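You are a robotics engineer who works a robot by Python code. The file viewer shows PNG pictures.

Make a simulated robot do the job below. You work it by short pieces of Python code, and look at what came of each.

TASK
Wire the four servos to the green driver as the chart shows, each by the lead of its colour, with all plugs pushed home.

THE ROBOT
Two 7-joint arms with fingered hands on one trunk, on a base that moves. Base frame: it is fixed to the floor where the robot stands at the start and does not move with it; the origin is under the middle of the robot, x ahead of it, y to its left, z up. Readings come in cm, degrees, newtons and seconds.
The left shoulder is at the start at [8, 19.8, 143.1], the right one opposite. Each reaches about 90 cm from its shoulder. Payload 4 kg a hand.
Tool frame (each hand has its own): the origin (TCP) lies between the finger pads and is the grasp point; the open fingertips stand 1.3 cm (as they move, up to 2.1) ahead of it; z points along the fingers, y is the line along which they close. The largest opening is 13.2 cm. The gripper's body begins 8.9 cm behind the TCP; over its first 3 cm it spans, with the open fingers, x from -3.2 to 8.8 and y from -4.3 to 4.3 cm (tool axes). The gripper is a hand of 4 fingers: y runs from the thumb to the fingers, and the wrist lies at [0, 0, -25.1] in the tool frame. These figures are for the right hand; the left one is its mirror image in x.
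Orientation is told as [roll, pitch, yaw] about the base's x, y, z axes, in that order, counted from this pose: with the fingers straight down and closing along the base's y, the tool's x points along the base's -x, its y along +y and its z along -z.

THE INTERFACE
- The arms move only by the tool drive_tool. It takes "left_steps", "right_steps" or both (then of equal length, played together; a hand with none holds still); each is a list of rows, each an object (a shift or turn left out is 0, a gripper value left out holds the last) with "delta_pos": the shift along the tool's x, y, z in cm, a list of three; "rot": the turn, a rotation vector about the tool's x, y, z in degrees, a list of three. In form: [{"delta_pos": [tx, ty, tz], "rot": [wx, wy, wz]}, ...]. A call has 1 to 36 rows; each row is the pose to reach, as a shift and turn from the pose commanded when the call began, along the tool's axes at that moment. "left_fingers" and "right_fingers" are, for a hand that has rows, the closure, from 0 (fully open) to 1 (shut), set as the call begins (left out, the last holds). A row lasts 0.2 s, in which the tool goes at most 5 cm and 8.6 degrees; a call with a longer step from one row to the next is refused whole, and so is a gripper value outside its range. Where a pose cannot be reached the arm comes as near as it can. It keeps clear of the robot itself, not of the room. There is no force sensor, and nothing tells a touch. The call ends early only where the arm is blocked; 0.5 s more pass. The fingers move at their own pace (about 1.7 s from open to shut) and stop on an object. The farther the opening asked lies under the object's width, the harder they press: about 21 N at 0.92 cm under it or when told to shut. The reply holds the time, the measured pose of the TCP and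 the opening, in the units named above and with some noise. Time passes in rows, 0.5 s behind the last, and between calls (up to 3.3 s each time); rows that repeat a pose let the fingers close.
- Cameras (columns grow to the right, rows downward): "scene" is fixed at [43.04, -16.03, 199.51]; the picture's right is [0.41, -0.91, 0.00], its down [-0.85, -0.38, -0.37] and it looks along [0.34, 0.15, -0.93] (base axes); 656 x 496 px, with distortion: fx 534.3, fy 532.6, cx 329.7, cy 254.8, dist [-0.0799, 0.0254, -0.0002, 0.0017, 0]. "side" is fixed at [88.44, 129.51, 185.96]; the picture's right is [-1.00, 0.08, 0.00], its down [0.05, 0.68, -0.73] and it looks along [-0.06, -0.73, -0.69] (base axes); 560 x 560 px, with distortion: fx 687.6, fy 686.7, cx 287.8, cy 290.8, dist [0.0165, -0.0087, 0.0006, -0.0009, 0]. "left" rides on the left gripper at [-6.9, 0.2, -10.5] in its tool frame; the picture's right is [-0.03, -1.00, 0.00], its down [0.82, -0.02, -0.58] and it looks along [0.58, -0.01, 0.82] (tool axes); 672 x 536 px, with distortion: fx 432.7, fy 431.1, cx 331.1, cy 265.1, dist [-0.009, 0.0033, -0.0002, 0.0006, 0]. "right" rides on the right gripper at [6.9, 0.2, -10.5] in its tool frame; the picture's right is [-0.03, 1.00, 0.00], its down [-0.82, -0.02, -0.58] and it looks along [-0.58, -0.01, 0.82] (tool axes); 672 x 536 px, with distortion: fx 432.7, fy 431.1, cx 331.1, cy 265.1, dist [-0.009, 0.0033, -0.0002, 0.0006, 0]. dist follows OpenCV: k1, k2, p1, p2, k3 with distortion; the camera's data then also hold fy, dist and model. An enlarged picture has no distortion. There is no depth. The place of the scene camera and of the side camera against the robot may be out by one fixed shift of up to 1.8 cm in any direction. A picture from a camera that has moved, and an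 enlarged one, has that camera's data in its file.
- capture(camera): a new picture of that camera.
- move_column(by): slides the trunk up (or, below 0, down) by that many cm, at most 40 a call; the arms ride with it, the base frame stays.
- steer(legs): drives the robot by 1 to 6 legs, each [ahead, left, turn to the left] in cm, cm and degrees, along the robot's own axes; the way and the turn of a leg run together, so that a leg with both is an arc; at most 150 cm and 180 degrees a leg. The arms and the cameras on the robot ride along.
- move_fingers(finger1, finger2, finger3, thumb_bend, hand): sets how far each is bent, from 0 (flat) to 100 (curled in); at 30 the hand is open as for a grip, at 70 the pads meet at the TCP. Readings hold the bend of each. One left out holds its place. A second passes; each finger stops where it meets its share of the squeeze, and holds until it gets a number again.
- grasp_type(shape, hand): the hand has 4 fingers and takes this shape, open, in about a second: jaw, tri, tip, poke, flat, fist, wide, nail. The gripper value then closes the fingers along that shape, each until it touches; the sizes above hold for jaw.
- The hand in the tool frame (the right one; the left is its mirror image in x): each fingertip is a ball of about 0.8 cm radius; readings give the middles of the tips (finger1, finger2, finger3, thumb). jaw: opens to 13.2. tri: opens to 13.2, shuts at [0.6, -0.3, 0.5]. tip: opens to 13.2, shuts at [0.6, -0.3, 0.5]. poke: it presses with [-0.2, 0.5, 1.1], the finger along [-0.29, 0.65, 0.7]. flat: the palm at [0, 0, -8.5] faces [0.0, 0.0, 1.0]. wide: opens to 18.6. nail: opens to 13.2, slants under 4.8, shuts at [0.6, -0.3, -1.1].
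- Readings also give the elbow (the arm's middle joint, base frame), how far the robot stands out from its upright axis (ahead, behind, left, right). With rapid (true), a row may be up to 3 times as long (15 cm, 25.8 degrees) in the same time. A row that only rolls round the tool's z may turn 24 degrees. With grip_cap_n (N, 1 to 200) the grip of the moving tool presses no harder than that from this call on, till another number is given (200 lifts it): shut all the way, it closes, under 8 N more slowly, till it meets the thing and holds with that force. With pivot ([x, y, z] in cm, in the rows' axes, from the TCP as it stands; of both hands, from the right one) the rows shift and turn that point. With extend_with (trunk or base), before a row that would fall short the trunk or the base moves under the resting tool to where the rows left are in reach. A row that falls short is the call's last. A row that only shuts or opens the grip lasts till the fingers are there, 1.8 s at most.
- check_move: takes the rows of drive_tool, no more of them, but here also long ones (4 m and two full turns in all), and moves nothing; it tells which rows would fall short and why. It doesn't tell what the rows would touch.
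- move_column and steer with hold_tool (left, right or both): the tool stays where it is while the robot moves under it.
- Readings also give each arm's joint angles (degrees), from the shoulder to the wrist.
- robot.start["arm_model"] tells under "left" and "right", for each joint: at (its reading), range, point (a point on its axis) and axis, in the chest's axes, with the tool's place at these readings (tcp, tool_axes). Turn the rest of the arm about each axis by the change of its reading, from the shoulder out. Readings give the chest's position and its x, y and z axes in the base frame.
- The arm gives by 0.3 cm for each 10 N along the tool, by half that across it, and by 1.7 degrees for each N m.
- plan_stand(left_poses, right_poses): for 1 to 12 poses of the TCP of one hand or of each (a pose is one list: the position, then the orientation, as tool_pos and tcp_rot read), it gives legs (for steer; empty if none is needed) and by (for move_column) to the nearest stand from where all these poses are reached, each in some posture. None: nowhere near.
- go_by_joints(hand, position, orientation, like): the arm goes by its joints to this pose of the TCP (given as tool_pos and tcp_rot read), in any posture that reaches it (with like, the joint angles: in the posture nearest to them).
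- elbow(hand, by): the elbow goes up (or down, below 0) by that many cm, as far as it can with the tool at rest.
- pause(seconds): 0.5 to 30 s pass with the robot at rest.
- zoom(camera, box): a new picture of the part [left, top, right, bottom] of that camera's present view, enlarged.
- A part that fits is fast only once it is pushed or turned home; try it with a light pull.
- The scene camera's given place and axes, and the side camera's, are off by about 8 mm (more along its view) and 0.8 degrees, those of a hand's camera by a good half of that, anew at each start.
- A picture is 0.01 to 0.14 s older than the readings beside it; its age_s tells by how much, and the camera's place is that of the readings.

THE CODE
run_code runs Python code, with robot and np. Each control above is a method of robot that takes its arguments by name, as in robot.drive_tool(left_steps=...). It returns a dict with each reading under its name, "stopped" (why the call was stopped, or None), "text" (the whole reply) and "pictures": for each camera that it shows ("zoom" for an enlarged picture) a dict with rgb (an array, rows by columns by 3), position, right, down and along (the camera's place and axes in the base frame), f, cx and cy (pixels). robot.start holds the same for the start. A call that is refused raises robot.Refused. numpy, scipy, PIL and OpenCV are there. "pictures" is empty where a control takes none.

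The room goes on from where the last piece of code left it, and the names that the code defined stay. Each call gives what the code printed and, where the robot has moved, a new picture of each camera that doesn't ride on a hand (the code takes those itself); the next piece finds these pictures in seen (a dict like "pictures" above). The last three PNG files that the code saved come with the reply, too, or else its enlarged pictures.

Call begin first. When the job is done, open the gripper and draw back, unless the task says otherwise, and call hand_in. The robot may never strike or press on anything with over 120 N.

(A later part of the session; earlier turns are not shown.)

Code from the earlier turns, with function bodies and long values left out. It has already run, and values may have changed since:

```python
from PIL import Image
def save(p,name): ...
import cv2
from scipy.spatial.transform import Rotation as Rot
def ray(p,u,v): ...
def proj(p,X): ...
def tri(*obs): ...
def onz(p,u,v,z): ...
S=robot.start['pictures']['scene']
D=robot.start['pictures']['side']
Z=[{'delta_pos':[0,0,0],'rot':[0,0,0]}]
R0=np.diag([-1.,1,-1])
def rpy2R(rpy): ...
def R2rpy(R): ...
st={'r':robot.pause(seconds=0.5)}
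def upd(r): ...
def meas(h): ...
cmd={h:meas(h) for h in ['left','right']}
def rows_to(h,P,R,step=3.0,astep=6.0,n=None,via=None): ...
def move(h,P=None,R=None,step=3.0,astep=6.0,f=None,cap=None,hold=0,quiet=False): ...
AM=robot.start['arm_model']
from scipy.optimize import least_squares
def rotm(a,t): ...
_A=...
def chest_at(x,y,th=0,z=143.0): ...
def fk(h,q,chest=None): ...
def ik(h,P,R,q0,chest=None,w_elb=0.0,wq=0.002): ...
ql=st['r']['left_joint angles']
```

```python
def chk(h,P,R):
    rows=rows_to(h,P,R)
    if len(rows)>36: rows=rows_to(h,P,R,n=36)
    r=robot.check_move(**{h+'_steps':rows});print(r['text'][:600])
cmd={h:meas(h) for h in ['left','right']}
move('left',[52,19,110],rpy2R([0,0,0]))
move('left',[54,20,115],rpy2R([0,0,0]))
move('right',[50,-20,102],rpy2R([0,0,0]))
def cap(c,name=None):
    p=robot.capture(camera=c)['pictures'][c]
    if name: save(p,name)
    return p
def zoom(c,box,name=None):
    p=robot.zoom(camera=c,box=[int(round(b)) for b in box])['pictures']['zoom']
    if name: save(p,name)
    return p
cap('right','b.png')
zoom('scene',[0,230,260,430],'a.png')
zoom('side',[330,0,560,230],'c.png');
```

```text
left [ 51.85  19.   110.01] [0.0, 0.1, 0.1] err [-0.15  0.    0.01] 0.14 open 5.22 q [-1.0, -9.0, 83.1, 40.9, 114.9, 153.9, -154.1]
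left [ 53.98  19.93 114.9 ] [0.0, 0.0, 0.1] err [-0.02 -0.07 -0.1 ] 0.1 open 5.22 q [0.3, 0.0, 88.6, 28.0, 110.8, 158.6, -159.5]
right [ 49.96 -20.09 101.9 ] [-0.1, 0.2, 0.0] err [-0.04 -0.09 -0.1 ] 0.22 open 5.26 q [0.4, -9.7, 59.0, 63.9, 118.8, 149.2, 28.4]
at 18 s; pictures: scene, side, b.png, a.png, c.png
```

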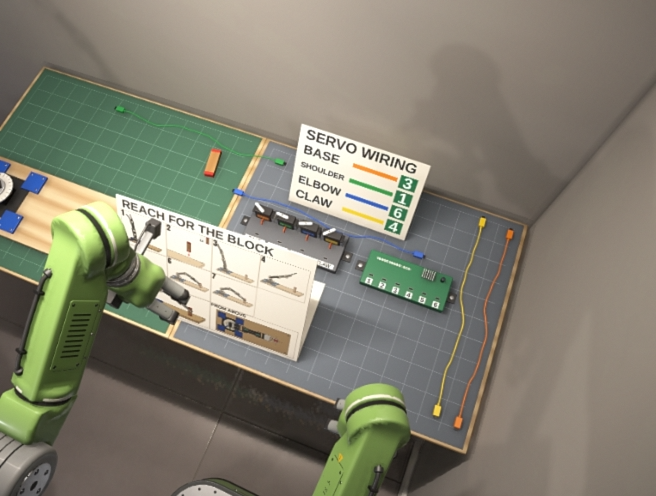

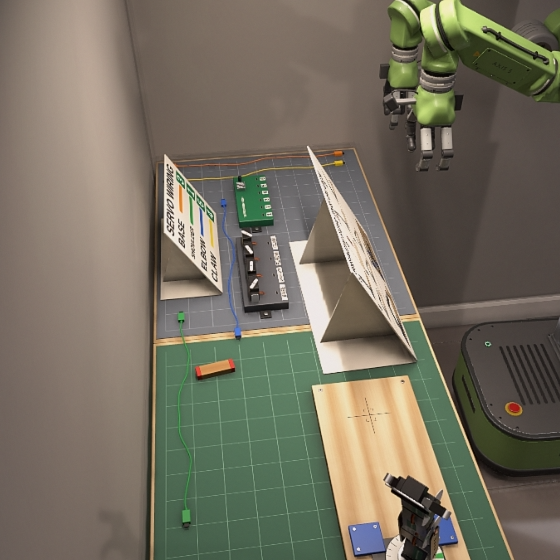

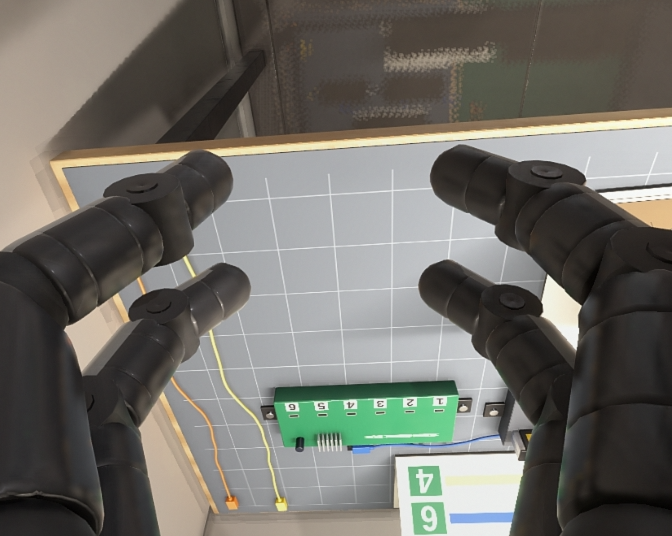

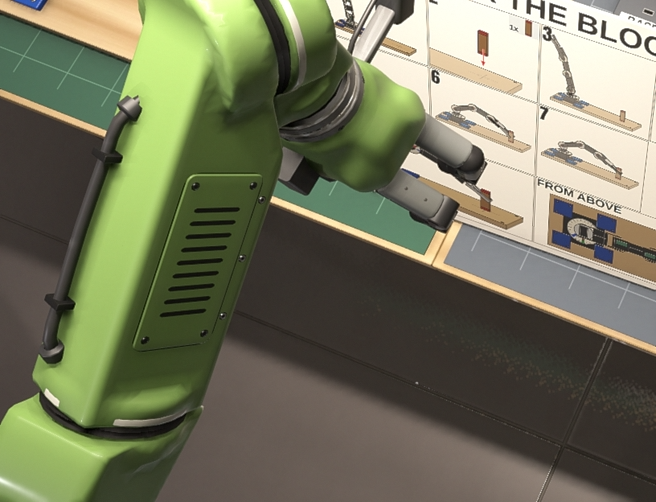

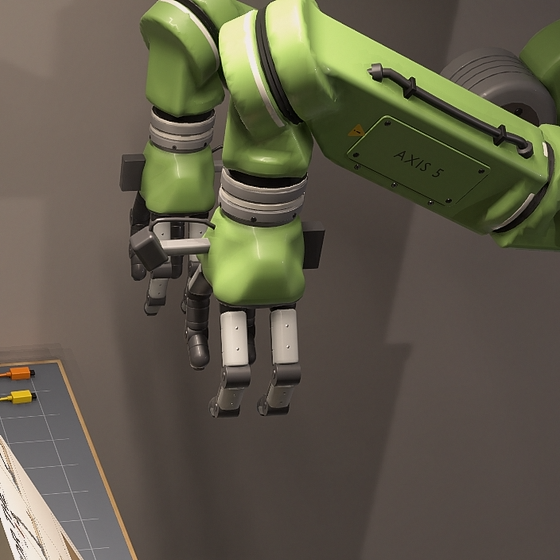

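```python
def steer(legs,**kw):
    r=upd(robot.steer(legs=legs,**kw))
    for h in ['left','right']: cmd[h]=meas(h)
    print('base',r['robot x, y, heading'],'L',r['left_tool_pos'],r['left_tcp_rot'],'R',r['right_tool_pos'],r['right_tcp_rot'],'chest',r['chest position'])
    return r
steer([[25,0,0]])
move('right',f=0.0)
pR1=cap('right','b.png');pL1=cap('left','c.png')
print({k:v for k,v in pR1.items() if k!='rgb'})
```

```text
base [24.86, -0.0, -0.3] L [79.07, 19.99, 114.9] [0.0, 0.1, -0.1] R [75.06, -20.22, 101.89] [0.0, 0.2, -0.1] chest [25.52, -0.1, 143.27]
right [ 74.83 -20.2  102.06] [0.0, 0.1, -0.1] err [-0.23  0.02  0.17] 0.1 open 13.2 q [0.4, -9.7, 58.9, 64.0, 118.9, 149.1, 28.5]
{'position': array([ 67.92, -20.17, 112.4 ]), 'right': array([ 0.03,  1.  , -0.  ]), 'down': array([ 0.82, -0.02,  0.58]), 'along': array([ 0.58, -0.02, -0.82]), 'f': 432.7, 'cx': 331.1, 'cy': 265.1, 'fy': 431.1, 'dist': array([-0.01,  0.  , -0.  ,  0.  ,  0.  ]), 'model': 'radial', 'age_s': 0.031}
at 22 s; pictures: scene, side, b.png, c.png
```

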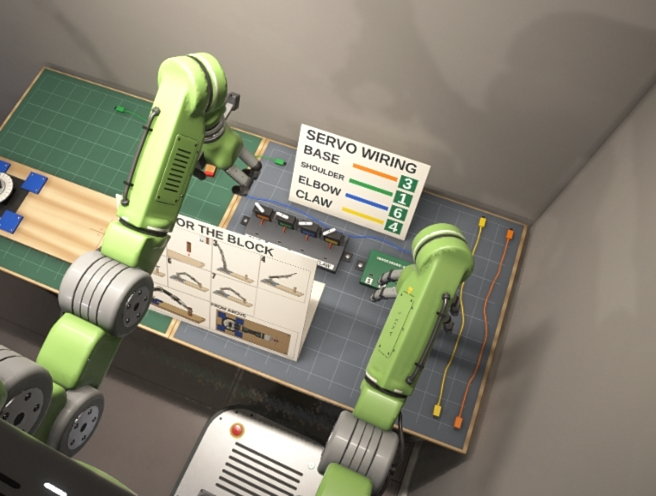

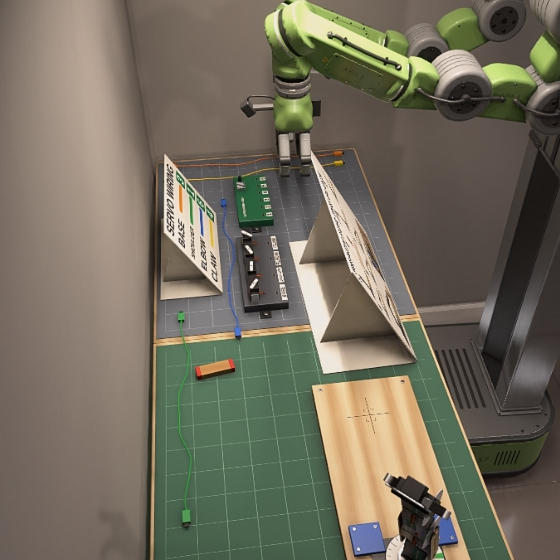

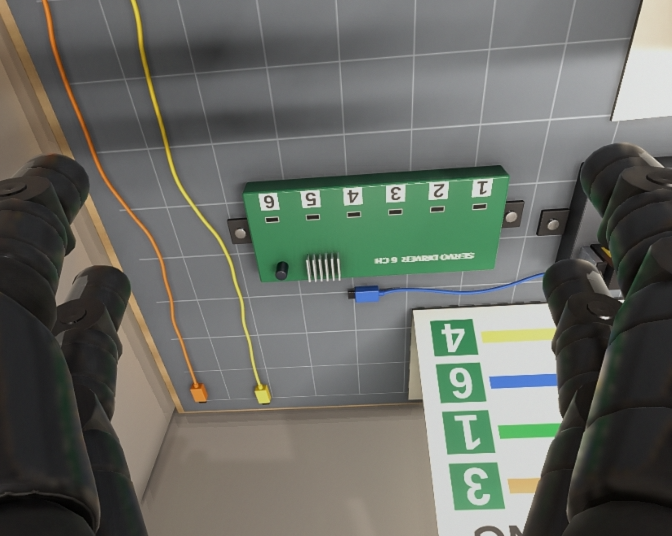

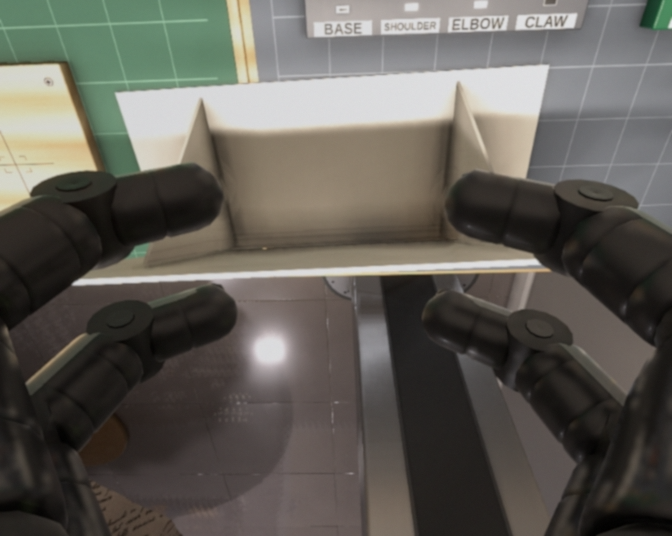

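```python
views=[]
def snap(h,name=None):
    r=robot.capture(camera=h);p=r['pictures'][h]
    if h+'_tool_pos' in r: upd(r)
    p['tool']=meas(h);p['hand']=h;p['cmd']=cmd[h]
    if name: save(p,name)
    return p
print(robot.capture(camera='right').keys())
for P,rpy in [([80,-16,93],[0,0,0]),([85,-15,91],[0,0,0]),([82,-22,94],[0,0,35]),([82,-12,94],[0,0,-35]),([80,-16,92],[0,-20,0]),([82,-16,94],[20,0,0])]:
    move('right',P,rpy2R(rpy),hold=2);views.append(snap('right'))
def sheet(ps,name,cols=3,sc=0.7):
    ims=[p['rgb'] if isinstance(p,dict) else p for p in ps];h,w=ims[0].shape[:2];w2,h2=int(w*sc),int(h*sc)
    rows=(len(ims)+cols-1)//cols;S_=np.zeros((rows*h2,cols*w2,3),np.uint8)
    for i,im in enumerate(ims): S_[i//cols*h2:(i//cols+1)*h2,i%cols*w2:(i%cols+1)*w2]=cv2.resize(im,(w2,h2),interpolation=cv2.INTER_AREA)
    Image.fromarray(S_).save(name)
sheet(views,'a.png')
```

```text
dict_keys(['stopped', 'text', 'taken', 'pictures'])
right [ 79.94 -16.04  93.03] [0.0, 0.1, -0.1] err [-0.06 -0.04  0.03] 0.14 open 13.14 q [-4.7, 8.8, 32.0, 59.6, 136.1, 125.1, 50.8]
right [ 84.82 -14.97  91.01] [0.0, 0.1, -0.1] err [-0.18  0.03  0.01] 0.14 open 13.14 q [-5.4, 24.4, 20.5, 47.5, 143.0, 112.9, 58.3]
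right [ 81.86 -21.94  94.14] [0.0, 0.2, 35.0] err [-0.14  0.06  0.14] 0.2 open 13.14 q [2.5, 11.6, 34.9, 53.0, 136.9, 123.5, 9.4]
right [ 81.89 -11.89  94.12] [-0.2, -0.2, -35.2] err [-0.11  0.11  0.12] 0.35 open 13.14 q [-9.4, 16.8, 24.6, 59.8, 135.2, 126.1, 89.9]
right [ 79.66 -15.88  92.  ] [-0.2, -20.0, 0.2] err [-0.34  0.12  0.  ] 0.23 open 13.14 q [-5.9, -5.5, 26.6, 82.4, 146.9, 100.4, 64.6]
right [ 81.77 -15.95  94.01] [20.2, -0.1, -0.1] err [-0.23  0.05  0.01] 0.24 open 13.14 q [5.6, 15.4, 25.2, 58.1, 156.9, 124.3, 44.3]
at 34 s; pictures: scene, side, a.png
```

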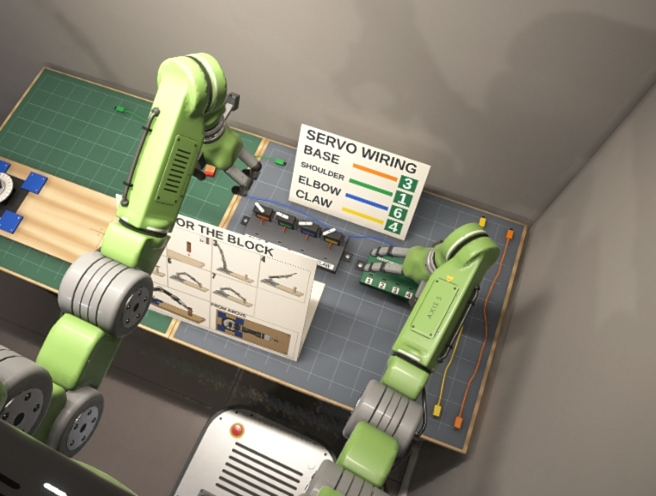

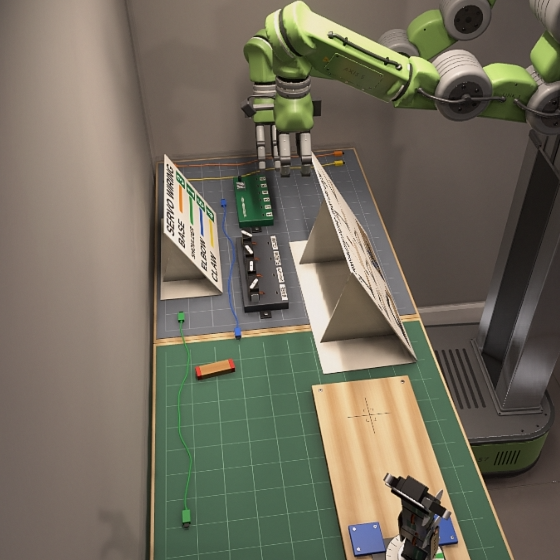

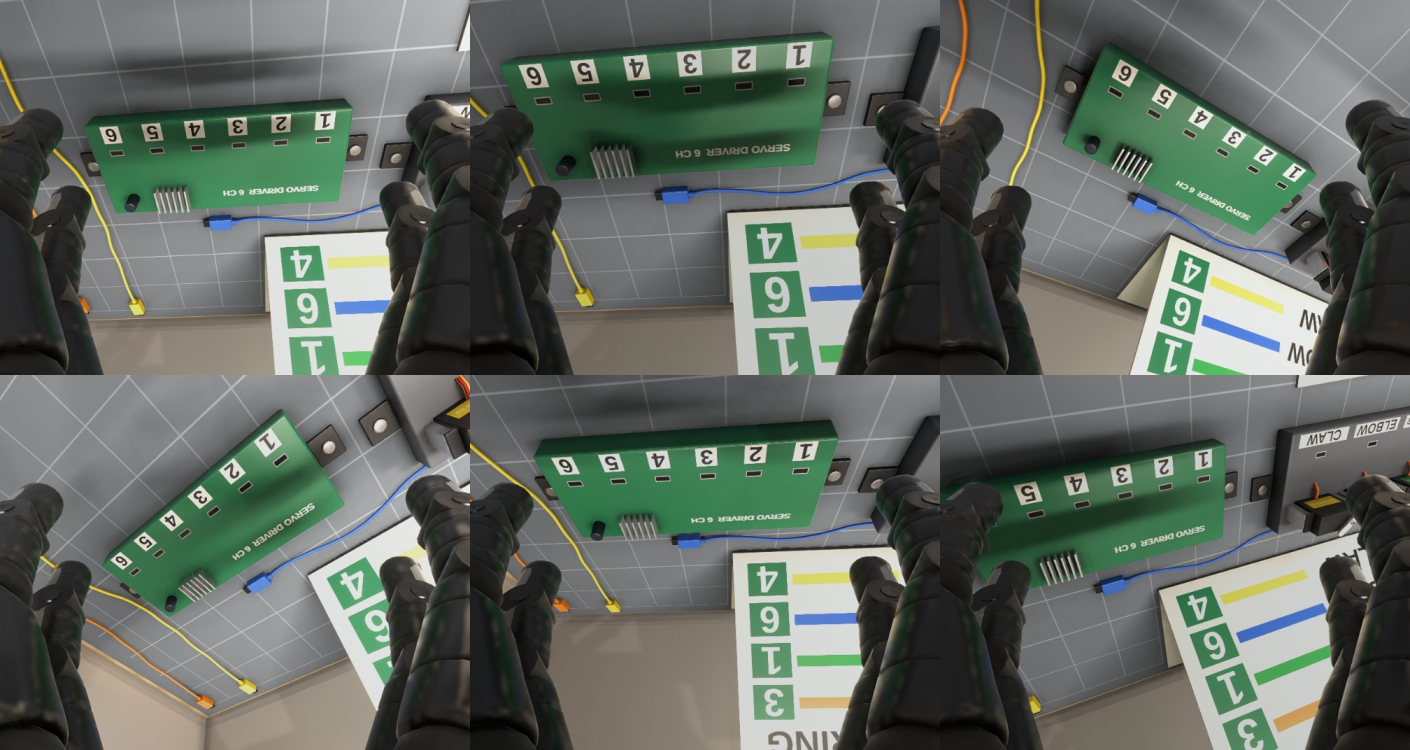

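```python
seeds=[[(325,141),(281,144),(239,146),(197,149),(157,151),(117,153)],
[(796,82),(744,86),(693,90),(642,93),(591,97),(543,101)],
[(1283,185),(1253,169),(1222,152),(1189,133),(1153,114),(1116,93)],
[(280,460),(245,487),(213,511),(185,533),(159,553),(136,571)],
[(801,470),(754,473),(708,476),(663,478),(619,481),(575,484)],
[(1203,479),(1165,487),(1124,495),(1082,504),(1036,514),None]]
def refine_sock(p,u,v,w=18):
    u0,v0=int(round(u))-w,int(round(v))-w
    im=p['rgb'][v0:v0+2*w+1,u0:u0+2*w+1].astype(np.float32)
    im=cv2.resize(im,None,fx=4,fy=4,interpolation=cv2.INTER_CUBIC)
    g=im[...,1]-im[...,0];gm=np.percentile(g,75)
    m=(g<0.5*gm).astype(np.uint8)
    n,lab=cv2.connectedComponents(m);l=lab[4*w+2,4*w+2]
    ys,xs=np.nonzero(lab==l)
    return np.array([u0+(xs.mean()+.5)/4-.5,v0+(ys.mean()+.5)/4-.5]),len(xs)/16
obs=[]
for i,sd in enumerate(seeds):
    for j,s in enumerate(sd):
        if s is None: continue
        u,v=(s[0]-470*(i%3))/0.7,(s[1]-375*(i//3))/0.7
        c,a=refine_sock(views[i],u,v);obs.append((i,j,c))
        if np.linalg.norm(c-[u,v])>2.5:print(i,j,c,u,v,a)
def camT(p):  # nominal camera in tool frame
    t,R=p['tool'];C=np.array([p['right'],p['down'],p['along']]).T
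    return R.T@(p['position']-t),R.T@C
for p in views: print(camT(p)[0],Rot.from_matrix(camT(p)[1]).as_rotvec(degrees=True))
def corr(p,x):
    q=dict(p);C=np.array([p['right'],p['down'],p['along']]).T
    q['position']=p['position']+C@x[:3];C=C@Rot.from_rotvec(x[3:6],degrees=True).as_matrix()
    q['right'],q['down'],q['along']=C.T;return q
def res(x):
    out=[]
    for i,j,c in obs:
        X=x[6:9]+j*x[10]*np.array([np.sin(np.radians(x[9])),-np.cos(np.radians(x[9])),0])
        out+=list(proj(corr(views[i],x[:6]),X)-c)
    return np.r_[out,x[:3]/0.4,x[3:6]/0.5]
s=least_squares(res,[0,0,0,0,0,0,84.4,-7.7,83,3.5,3.0]);print(s.x,np.sqrt(np.mean(s.fun[:-6]**2)));print(s.fun[:-6].reshape(-1,2).T)
```

```text
0 0 [461.4  199.51] 464.28571428571433 201.42857142857144 206.0625
0 1 [400.8  203.07] 401.42857142857144 205.71428571428572 215.6875
[  6.98   0.25 -10.59] [-27.28 -28.13  88.27]
[  6.84   0.03 -10.53] [-27.44 -28.07  88.23]
[  6.89  -0.01 -10.48] [-27.43 -28.16  88.11]
[  6.81   0.14 -10.48] [-27.3  -28.08  88.37]
[  6.77   0.03 -10.46] [-27.37 -28.11  88.24]
[  6.77   0.04 -10.61] [-27.28 -28.16  88.27]
[ 0.28  0.16  0.45  0.63 -0.79  0.23 83.96 -9.16 82.1   2.19  3.24] 0.590411428703232
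[[-0.64 -0.45 -0.24 -0.05  0.21  0.48  0.38  0.05  0.42  0.53  0.5   0.57  0.1   0.07  0.02 -0.01  0.07  0.14 -0.23 -0.22 -0.2  -0.25 -0.22 -0.32
   0.48  0.35  0.3   0.29  0.04 -0.23 -0.62 -0.54 -0.48 -0.5  -0.38]
 [ 0.97  1.26  1.44  1.39  0.92  0.66  0.3   0.26  0.19  0.16  0.25  0.11 -0.44 -0.61 -0.76 -0.94 -1.12 -1.28 -1.13 -1.08 -0.78 -0.46 -0.22  0.04
   0.16  0.26  0.35  0.52  0.77  0.83  0.17 -0.21 -0.61 -0.77 -0.94]]
at 34 s; pictures: none, as the robot has not moved
```

```python
CX={'right':s.x[:6].copy()}
drv=s.x[6:].copy()
def sock(j): return drv[:3]+(j-1)*drv[4]*np.array([np.sin(np.radians(drv[3])),-np.cos(np.radians(drv[3])),0])
def zoomat(h,X,half,name=None,p=None):
    if p is None:p=snap(h)
    if h in CX:p=corr(p,CX[h])
    u,v=proj(p,X);H,W=p['rgb'].shape[:2];hv=half*H/W
    u=np.clip(u,half,W-half);v=np.clip(v,hv,H-hv)
    z=zoom(h,[u-half,v-hv,u+half,v+hv],name)
    if h in ('left','right'): z['tool']=meas(h)
    return corr(z,CX[h]) if h in CX else z
move('right',[84,-17,90],rpy2R([0,12,0]),hold=2)
v1=snap('right','a.png')
z1=zoomat('right',sock(3),56,'b.png')
z2=zoomat('right',[94,-17,80.5],56,'c.png')
```

```text
right [ 83.81 -16.92  90.08] [0.0, 11.9, 0.0] err [-0.19  0.08  0.08] 0.1 open 13.14 q [-2.9, 41.4, 8.7, 31.7, 142.8, 114.5, 55.0]
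at 36 s; pictures: scene, side, a.png, b.png, c.png
```

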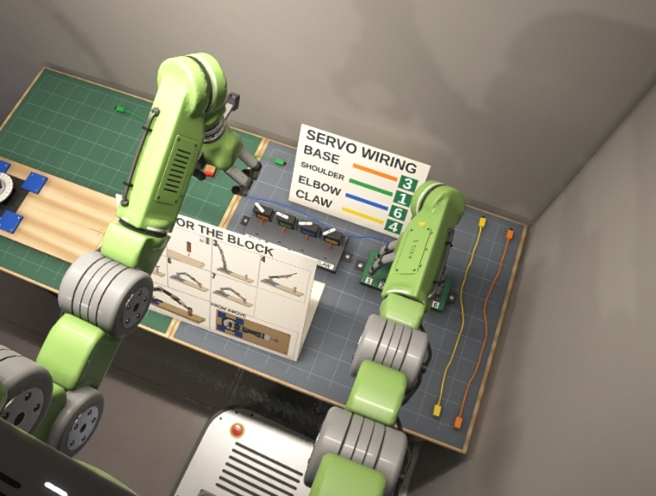

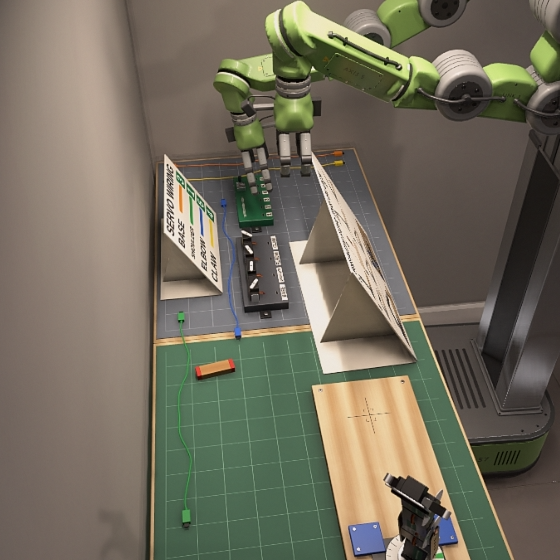

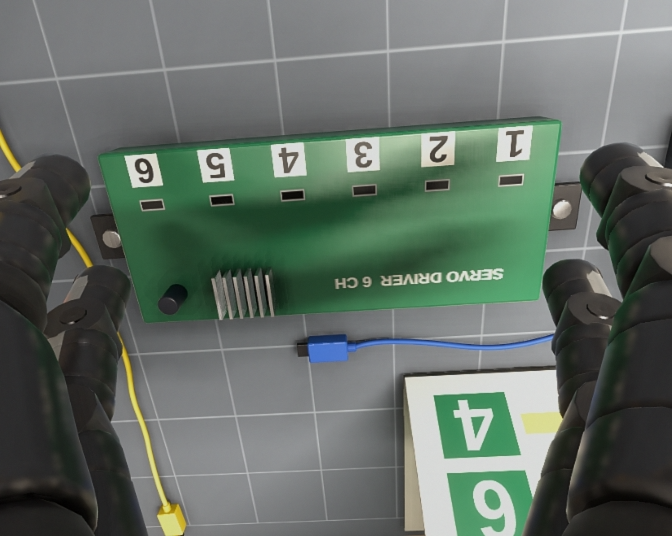

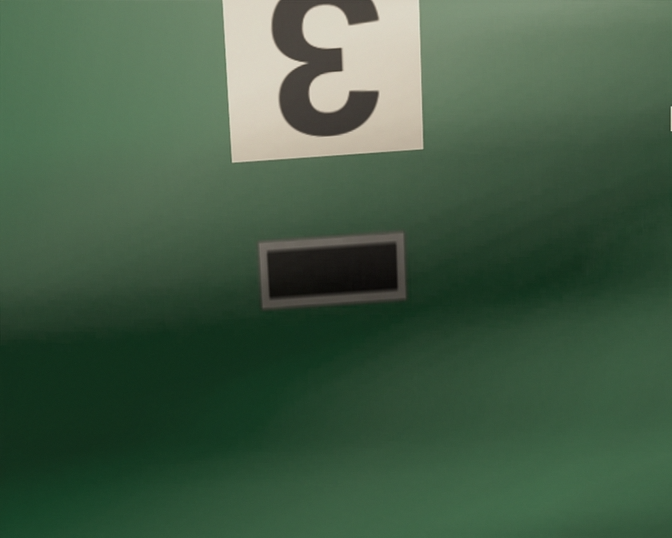

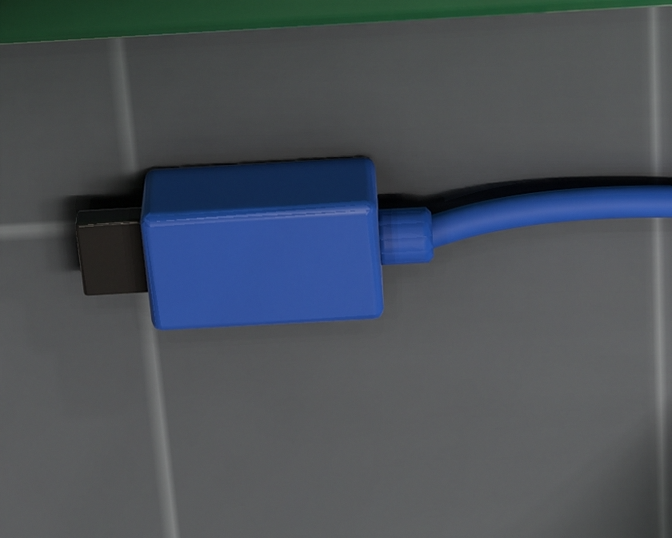

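```python
for uv in [(267,251),(396,243),(397,290),(270,299),(259,242),(403,232),(406,298),(262,309)]: print(onz(z1,*uv,82.1))
# table height from grid crossings
pa=corr(v1,CX['right']);
def corner(p,u,v): return (p,u,v)
vb=corr(views[0],CX['right']);vc=corr(pR1,CX['right']) if False else None
Image.fromarray(views[0]['rgb']).resize((1344,1072),Image.BICUBIC).save('a.png')
for zt in [79.6,80,80.4]:
    a=onz(pa,164,68,zt);b=onz(pa,273,59,zt);c=onz(pa,388,50,zt);d=onz(pa,506,41,zt);print(zt,a,b,c,d,np.linalg.norm(a-d)/3)
for uv,z in [((143,222),81.1),((377,210),81.1),((383,317),81.1),((155,330),81.1),((147,168),80),((372,157),80),((77,224),80.7),((85,295),80.7),((431,218),80.8),((431,262),80.8)]: print(uv,onz(z2,*uv,z))
```

```text
[ 84.05 -16.14  82.1 ]
[ 84.02 -15.16  82.1 ]
[ 84.38 -15.15  82.1 ]
[ 84.42 -16.12  82.1 ]
[ 83.98 -16.2   82.1 ]
[ 83.94 -15.11  82.1 ]
[ 84.45 -15.08  82.1 ]
[ 84.5  -16.18  82.1 ]
79.6 [ 78.75 -24.75  79.6 ] [ 78.56 -19.65  79.6 ] [ 78.38 -14.41  79.6 ] [78.2  -9.13 79.6 ] 5.208433348690647
80 [ 78.77 -24.6   80.  ] [ 78.58 -19.6   80.  ] [ 78.4  -14.45  80.  ] [78.23 -9.27 80.  ] 5.113135069672983
80.4 [ 78.78 -24.45  80.4 ] [ 78.6  -19.55  80.4 ] [ 78.43 -14.49  80.4 ] [78.25 -9.41 80.4 ] 5.017836790655317
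(143, 222) [ 93.05 -18.76  81.1 ]
(377, 210) [ 92.97 -16.6   81.1 ]
(383, 317) [ 94.15 -16.57  81.1 ]
(155, 330) [ 94.25 -18.72  81.1 ]
(147, 168) [ 93.16 -18.8   80.  ]
(372, 157) [ 93.09 -16.63  80.  ]
(77, 224) [ 93.32 -19.43  80.7 ]
(85, 295) [ 94.12 -19.4   80.7 ]
(431, 218) [ 93.27 -16.09  80.8 ]
(431, 262) [ 93.76 -16.1   80.8 ]
at 36 s; pictures: a.png
```

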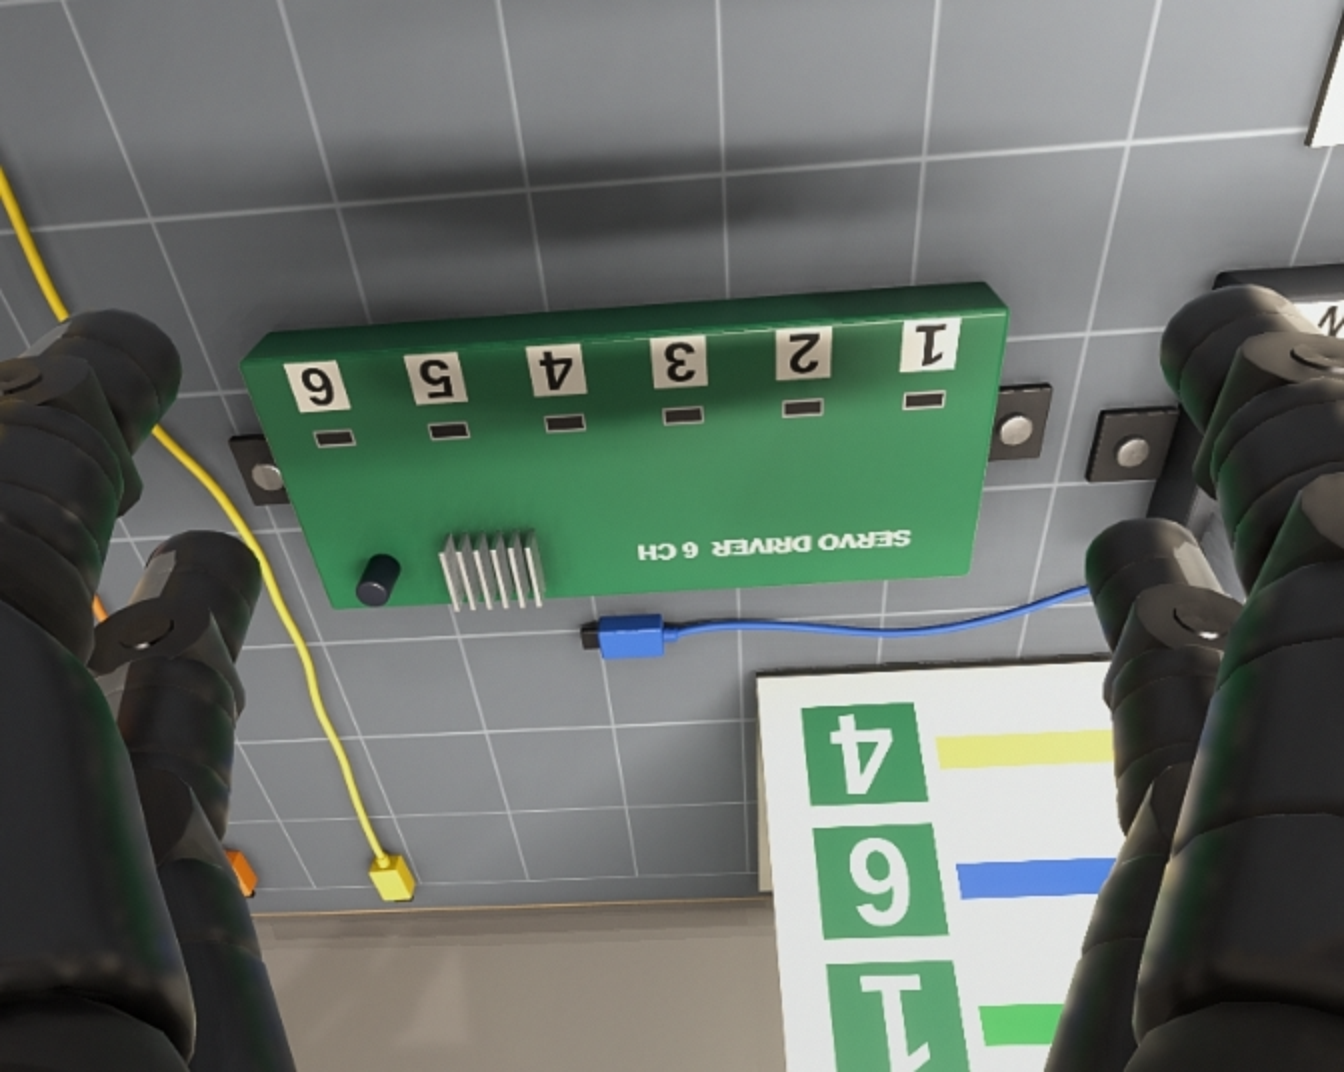

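```python
for i in range(6):
    r=upd(robot.pause(seconds=0.5));p=snap('right')
    c,a=refine_sock(p,365,190)
    print(r['right_tool_pos'],r['right_tcp_rot'],p['position'],np.array(p['along'])*100,np.array(p['right'])*100,c,r['chest position'],r['right_joint angles'])
print(cmd['right'][0])
```

```text
[83.86, -16.9, 90.04] [0.0, 11.9, 0.0] [ 79.44 -16.94 101.77] [ 39.76  -1.42 -91.75] [ 2.57 99.97 -0.43] [363.5  188.99] [25.41, 0.08, 143.24] [-2.9, 41.4, 8.7, 31.8, 142.8, 114.5, 55.0]
[83.85, -16.9, 90.04] [0.0, 11.9, 0.0] [ 79.43 -16.95 101.77] [ 39.75  -1.41 -91.75] [ 2.58 99.97 -0.41] [363.6  189.23] [25.41, 0.08, 143.24] [-2.9, 41.4, 8.7, 31.7, 142.8, 114.5, 55.0]
[83.84, -16.91, 90.04] [0.0, 11.9, 0.0] [ 79.42 -16.95 101.78] [ 39.77  -1.4  -91.74] [ 2.58 99.97 -0.41] [363.72 189.44] [25.39, 0.07, 143.24] [-2.9, 41.4, 8.7, 31.8, 142.8, 114.5, 55.0]
[83.85, -16.91, 90.04] [0.0, 11.9, 0.0] [ 79.42 -16.95 101.78] [ 39.77  -1.41 -91.74] [ 2.58 99.97 -0.41] [363.67 189.26] [25.4, 0.08, 143.24] [-2.9, 41.4, 8.7, 31.7, 142.8, 114.5, 55.0]
[83.85, -16.9, 90.04] [0.0, 11.9, 0.0] [ 79.42 -16.95 101.78] [ 39.76  -1.4  -91.75] [ 2.58 99.97 -0.41] [363.66 189.33] [25.4, 0.08, 143.24] [-2.9, 41.4, 8.7, 31.7, 142.8, 114.5, 55.0]
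[83.84, -16.9, 90.04] [0.0, 11.9, 0.0] [ 79.42 -16.95 101.78] [ 39.76  -1.4  -91.74] [ 2.58 99.97 -0.41] [363.68 189.35] [25.4, 0.08, 143.24] [-2.9, 41.4, 8.7, 31.7, 142.8, 114.5, 55.0]
[ 84. -17.  90.]
at 39 s; pictures: scene, side
```

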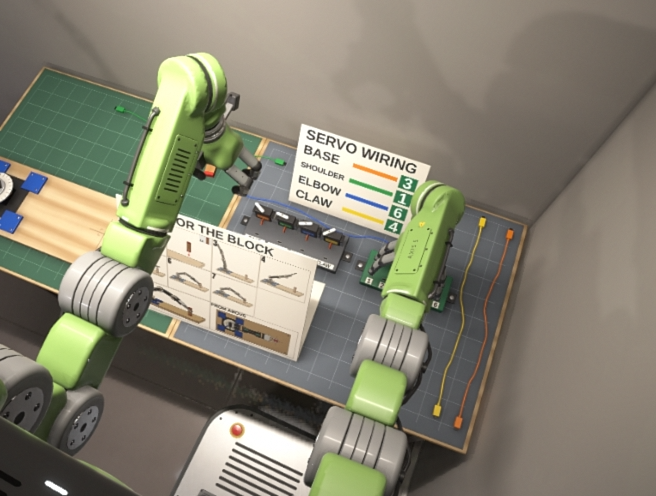

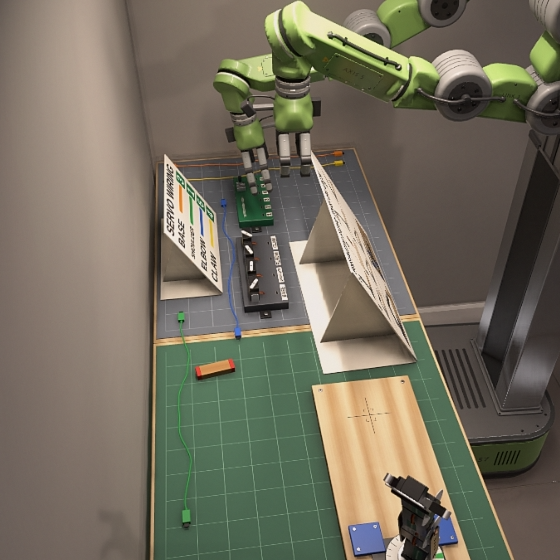

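```python
move('right',[74,-18,96],rpy2R([0,0,0]),f=0.9,hold=2)
a=zoom('right',[250,120,420,330]);
upd(robot.grasp_type(shape='nail',hand='right'))
move('right',f=0.9,hold=8);print(st['r']['right_fingertips'])
b=zoom('right',[250,140,420,350])
c=zoom('side',list(np.r_[proj(D,[74,-18,98])-30,proj(D,[74,-18,98])+30]))
d=zoom('scene',list(np.r_[proj(S,[74,-18,98])-40,proj(S,[74,-18,98])+40]))
sheet([a,b],'a.png',2,1);save(c,'b.png');save(d,'c.png')
```

```text
right [ 73.77 -18.01  96.05] [0.1, 0.0, -0.1] err [-0.23 -0.01  0.05] 0.14 open 2.78 q [-2.5, -7.6, 43.6, 72.3, 127.2, 138.5, 39.7]
right [ 73.81 -18.01  96.05] [0.1, 0.0, -0.1] err [-0.19 -0.01  0.05] 0.14 open 1.29 q [-2.5, -7.6, 43.6, 72.2, 127.2, 138.5, 39.7]
[[1.83, 1.38, -1.07], [-1.8, 1.39, -1.08], [-1.71, -1.36, -1.02], [1.81, -1.41, -1.12]]
at 46 s; pictures: scene, side, a.png, b.png, c.png
```

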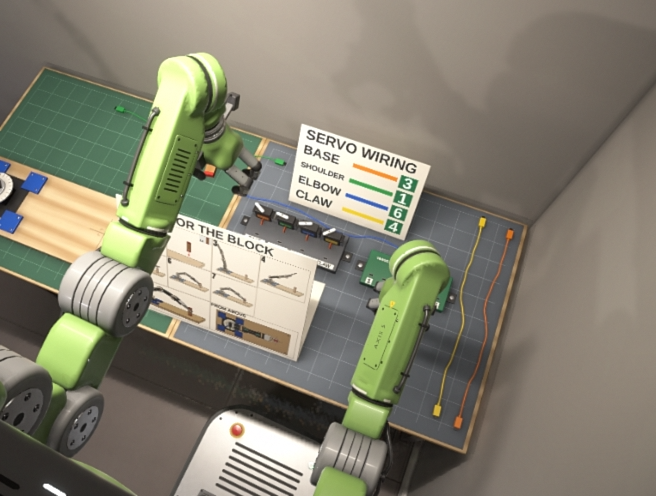

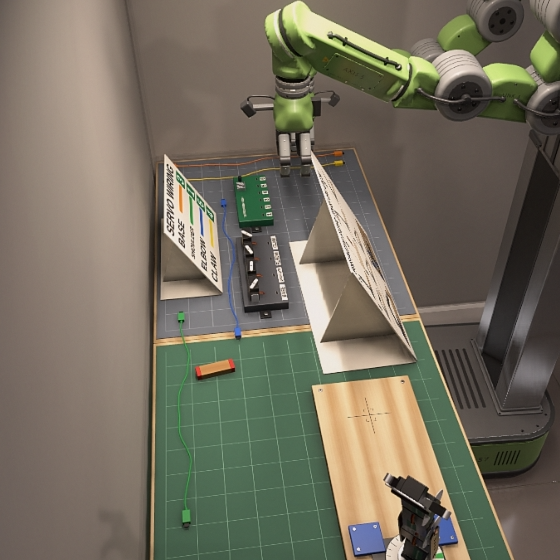

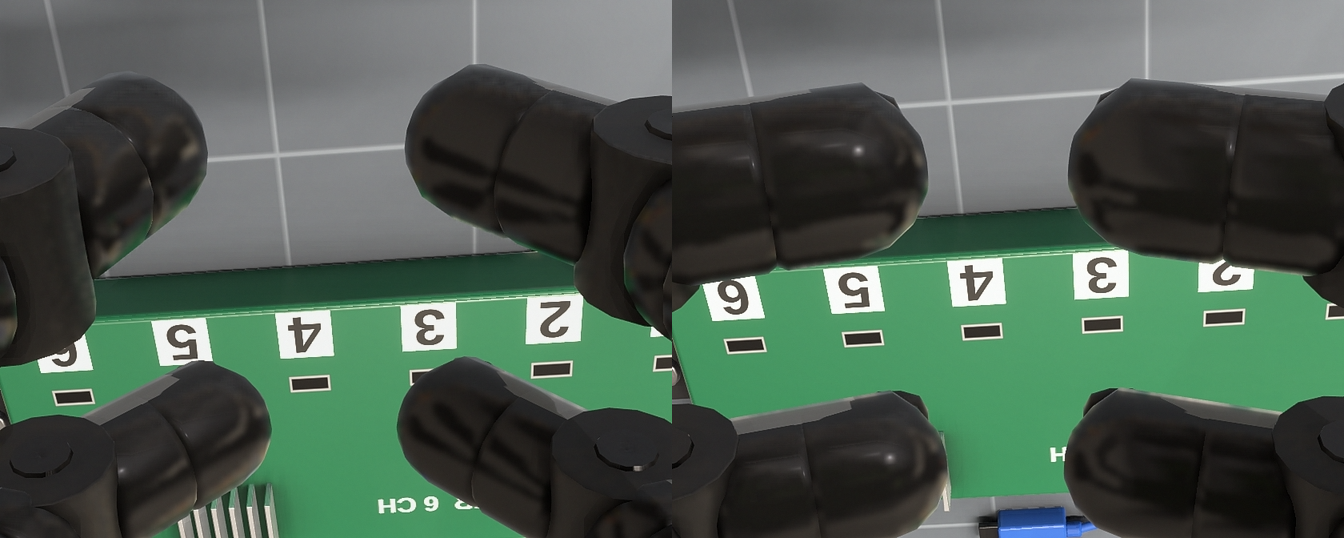

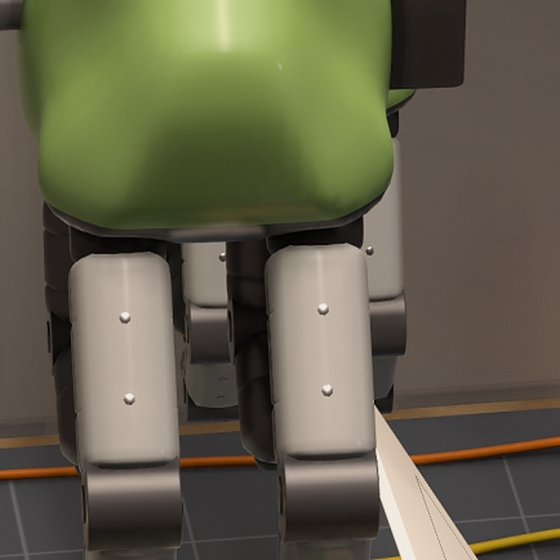

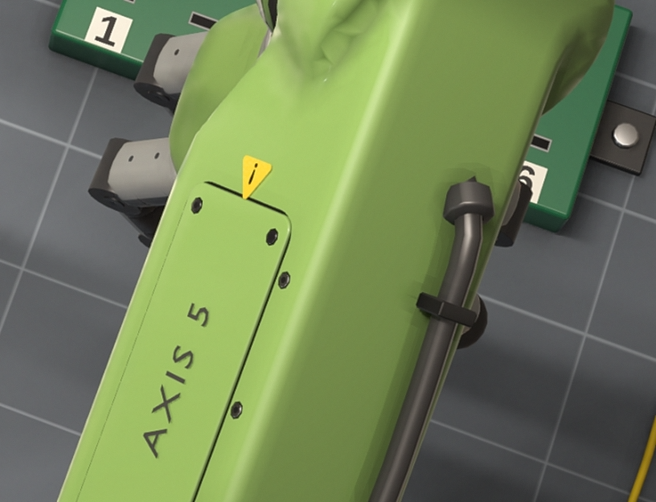

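```python
def vline(*obs):
    A=[];b=[]
    for p,u,v in obs:
        o,d=ray(p,u,v);n=np.array([-d[1],d[0]]);n/=np.linalg.norm(n);A.append(n);b.append(n@o[:2])
    X=np.linalg.lstsq(np.array(A),np.array(b),rcond=None)[0];return X,np.array(A)@X-b
cr=lambda p:corr(p,CX['right'])
print('room corner',vline((cr(pR1),158,460),(S,590,160),(cr(views[2]),(1207-940)/.7,740/.7)))
print('table BR',tri((cr(pR1),178,411),(S,528,226),(cr(views[2]),(1212-940)/.7,711/.7)))
print('table FR',onz(robot.start['pictures']['scene'],466,452.5,81.3))
for n,uv in {'cardBL':(116,92),'cardBR':(549,65),'gusL':(202,99),'gusR':(458,82),'base':(343,8),'claw':(549,2)}.items(): print(n,onz(pL1,*uv,80.3 if n[:3] in('car','gus') else 82.1))
print('gusR apex',vline((D,326.5,201),(pL1,487,170)), onz(D,299,263.5,81),onz(D,320.5,342,81))
for y in [7,8,9]:
    o,d=ray(D,326.5,201);print(o+d*(y-o[1])/d[1])
o,d=ray(pL1,330,277);print('card top',[o+d*(z-o[2])/d[2] for z in (105,106,107)])
print('model arm',tri((D,410,488),(S,0,150)))
print('grid',tri((pa,273,59),(vb,527/2-.25,190/2-.25)),tri((pa,506,41),(vb,925/2-.25,159/2-.25)))
move('left',[79,22,115],rpy2R([0,0,90]),f=0.3)
move('left',[79,22,115],rpy2R([0,0,180]))
pL2=snap('left','a.png')
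```

```text
room corner (array([ 76.66, -25.54]), array([-1.48,  1.6 , -0.23]))
table BR (array([ 86.81, -26.68, 105.89]), array([ 6.18, 11.42,  7.29]))
table FR [ 56.7  -41.26  81.3 ]
cardBL [74.77 41.34 80.3 ]
cardBR [78.3  -1.13 80.3 ]
gusL [74.28 32.83 80.3 ]
gusR [76.52  7.36 80.3 ]
base [82.69 19.01 82.1 ]
claw [83.59  1.29 82.1 ]
gusR apex (array([70.33,  5.16]), array([-0., -0.])) [76.69  9.37 81.  ] [74.43 34.3  81.  ]
[70.59  7.   96.75]
[70.74  8.   97.48]
[70.89  9.   98.21]
card top [array([ 70.61,  19.81, 105.  ]), array([ 71.36,  19.83, 106.  ]), array([ 72.11,  19.85, 107.  ])]
model arm (array([ 69.65,  79.25, 100.07]), array([2.18, 2.18]))
grid (array([ 78.59, -19.53,  80.03]), array([0.06, 0.06])) (array([78.22, -9.31, 80.03]), array([0.03, 0.03]))
left [ 78.82  21.9  115.07] [-0.1, -0.1, 90.1] err [-0.18 -0.1   0.07] 0.17 open 8.98 q [2.7, 0.1, 85.9, 32.5, 104.8, 164.9, -77.7]
left [ 78.94  21.92 115.1 ] [-0.1, -0.1, -179.9] err [-0.06 -0.08  0.1 ] 0.17 open 8.98 q [2.9, 0.7, 85.7, 32.0, 104.6, 165.1, 12.0]
at 54 s; pictures: scene, side, a.png
```

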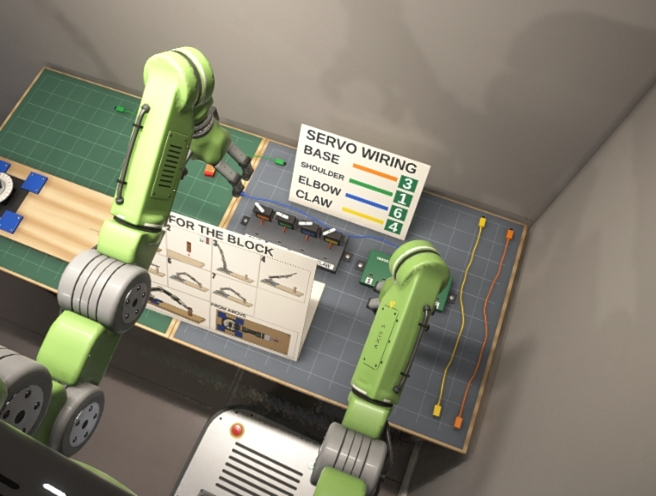

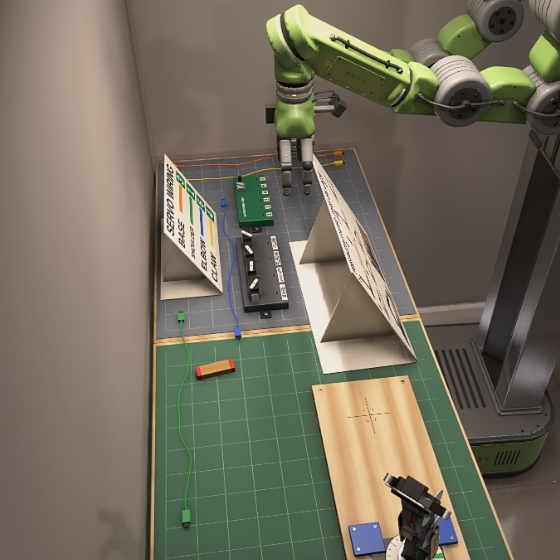

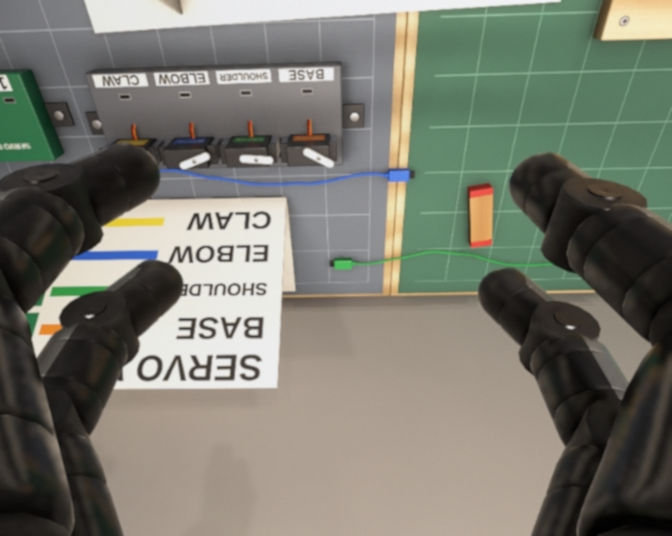

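```python
print('room corner',vline((cr(pR1),158,460),(S,590,160),(cr(views[5]),(1207-940)/.7,(740-375)/.7)))
print('table BR',tri((cr(pR1),178,411),(cr(views[5]),(1212-940)/.7,(711-375)/.7)))
def arm_spheres(h,q,chest=None,opening=3.0):
    pts,t,R,ax=fk(h,q,chest);out=[]
    def seg(a,b,r1,r2,n,name):
        for s_ in np.linspace(0,1,n): out.append((a+(b-a)*s_,r1+(r2-r1)*s_,name))
    seg(pts[1],pts[2],7.5,7,3,'upper');seg(pts[2],pts[3],7,7,3,'upper')
    W=pts[5];a5=-ax[4] if h=='left' else ax[4]
    a6=ax[5]*np.sign(ax[5]@-a5)   # toward the joint-6 housing
    n=a6-a5*(a6@a5);n/=np.linalg.norm(n)
    seg(pts[3],pts[4],6,4.8,3,'fore')
    seg(pts[4]+1.0*n,W-8*a5+2.5*n,5,5,5,'fore')
    out.append((W+a6*4.5,5.8,'j6'));out.append((W,4.3,'wrist'))
    seg(W,t-R[:,2]*16,4.2,4.2,4,'wrist')
    sx=1 if h=='right' else -1
    T=lambda v:t+R@np.array([v[0]*sx,v[1],v[2]])
    for y in(-1.6,1.6):
        for x in (-1,1): out.append((T([x,y,-11.5]),3.0,'palm'))
    out.append((T([-3.7,0,-13]),2.0,'box'));out.append((T([7.3,0.2,-11]),1.9,'cam'));out.append((T([5,0.2,-11.5]),1.3,'cam'))
    o=opening/2+0.8
    for x in(-1.8,1.8):
        for sy in(-1,1):
            k=max(5.0,o*0.55+3.6) ; m=(k+o)/2+0.1
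            seg(T([x,sy*3.2,-8.5]),T([x,sy*k,-3.2]),1.2,1.2,4,'finger');seg(T([x,sy*k,-3.2]),T([x,sy*o,0.5]),1.1,0.8,5,'finger')
    return out
def overlay(p,name,sc=2,hands=('left','right'),off=np.zeros(3)):
    im=cv2.resize(p['rgb'],None,fx=sc,fy=sc,interpolation=cv2.INTER_CUBIC).copy()
    for h in hands:
        for c,r_,n in arm_spheres(h,st['r'][h+'_joint angles'],opening=st['r'][h+'_opening']):
            d=(c+off-p['position'])@p['along']
            if d<5: continue
            u=proj(p,c+off)
            if np.abs(u).max()<3000: cv2.circle(im,tuple(((u+.5)*sc).astype(int).tolist()),int(r_*p['f']/d*sc),(255,0,0),1)
    Image.fromarray(im).save(name)
zz=zoom('side',[240,0,520,280]);overlay(zz,'a.png',2,('left',),np.array([0.3,1.4,1.2]))
zz=zoom('scene',[40,30,520,400]);overlay(zz,'b.png',2,off=np.array([0.3,1.4,1.2]))
```

```text
room corner (array([ 67.11, -21.52]), array([-1.99,  2.39, -0.49]))
table BR (array([ 71.25, -21.15, 107.73]), array([1.84, 1.84]))
at 54 s; pictures: a.png, b.png
```

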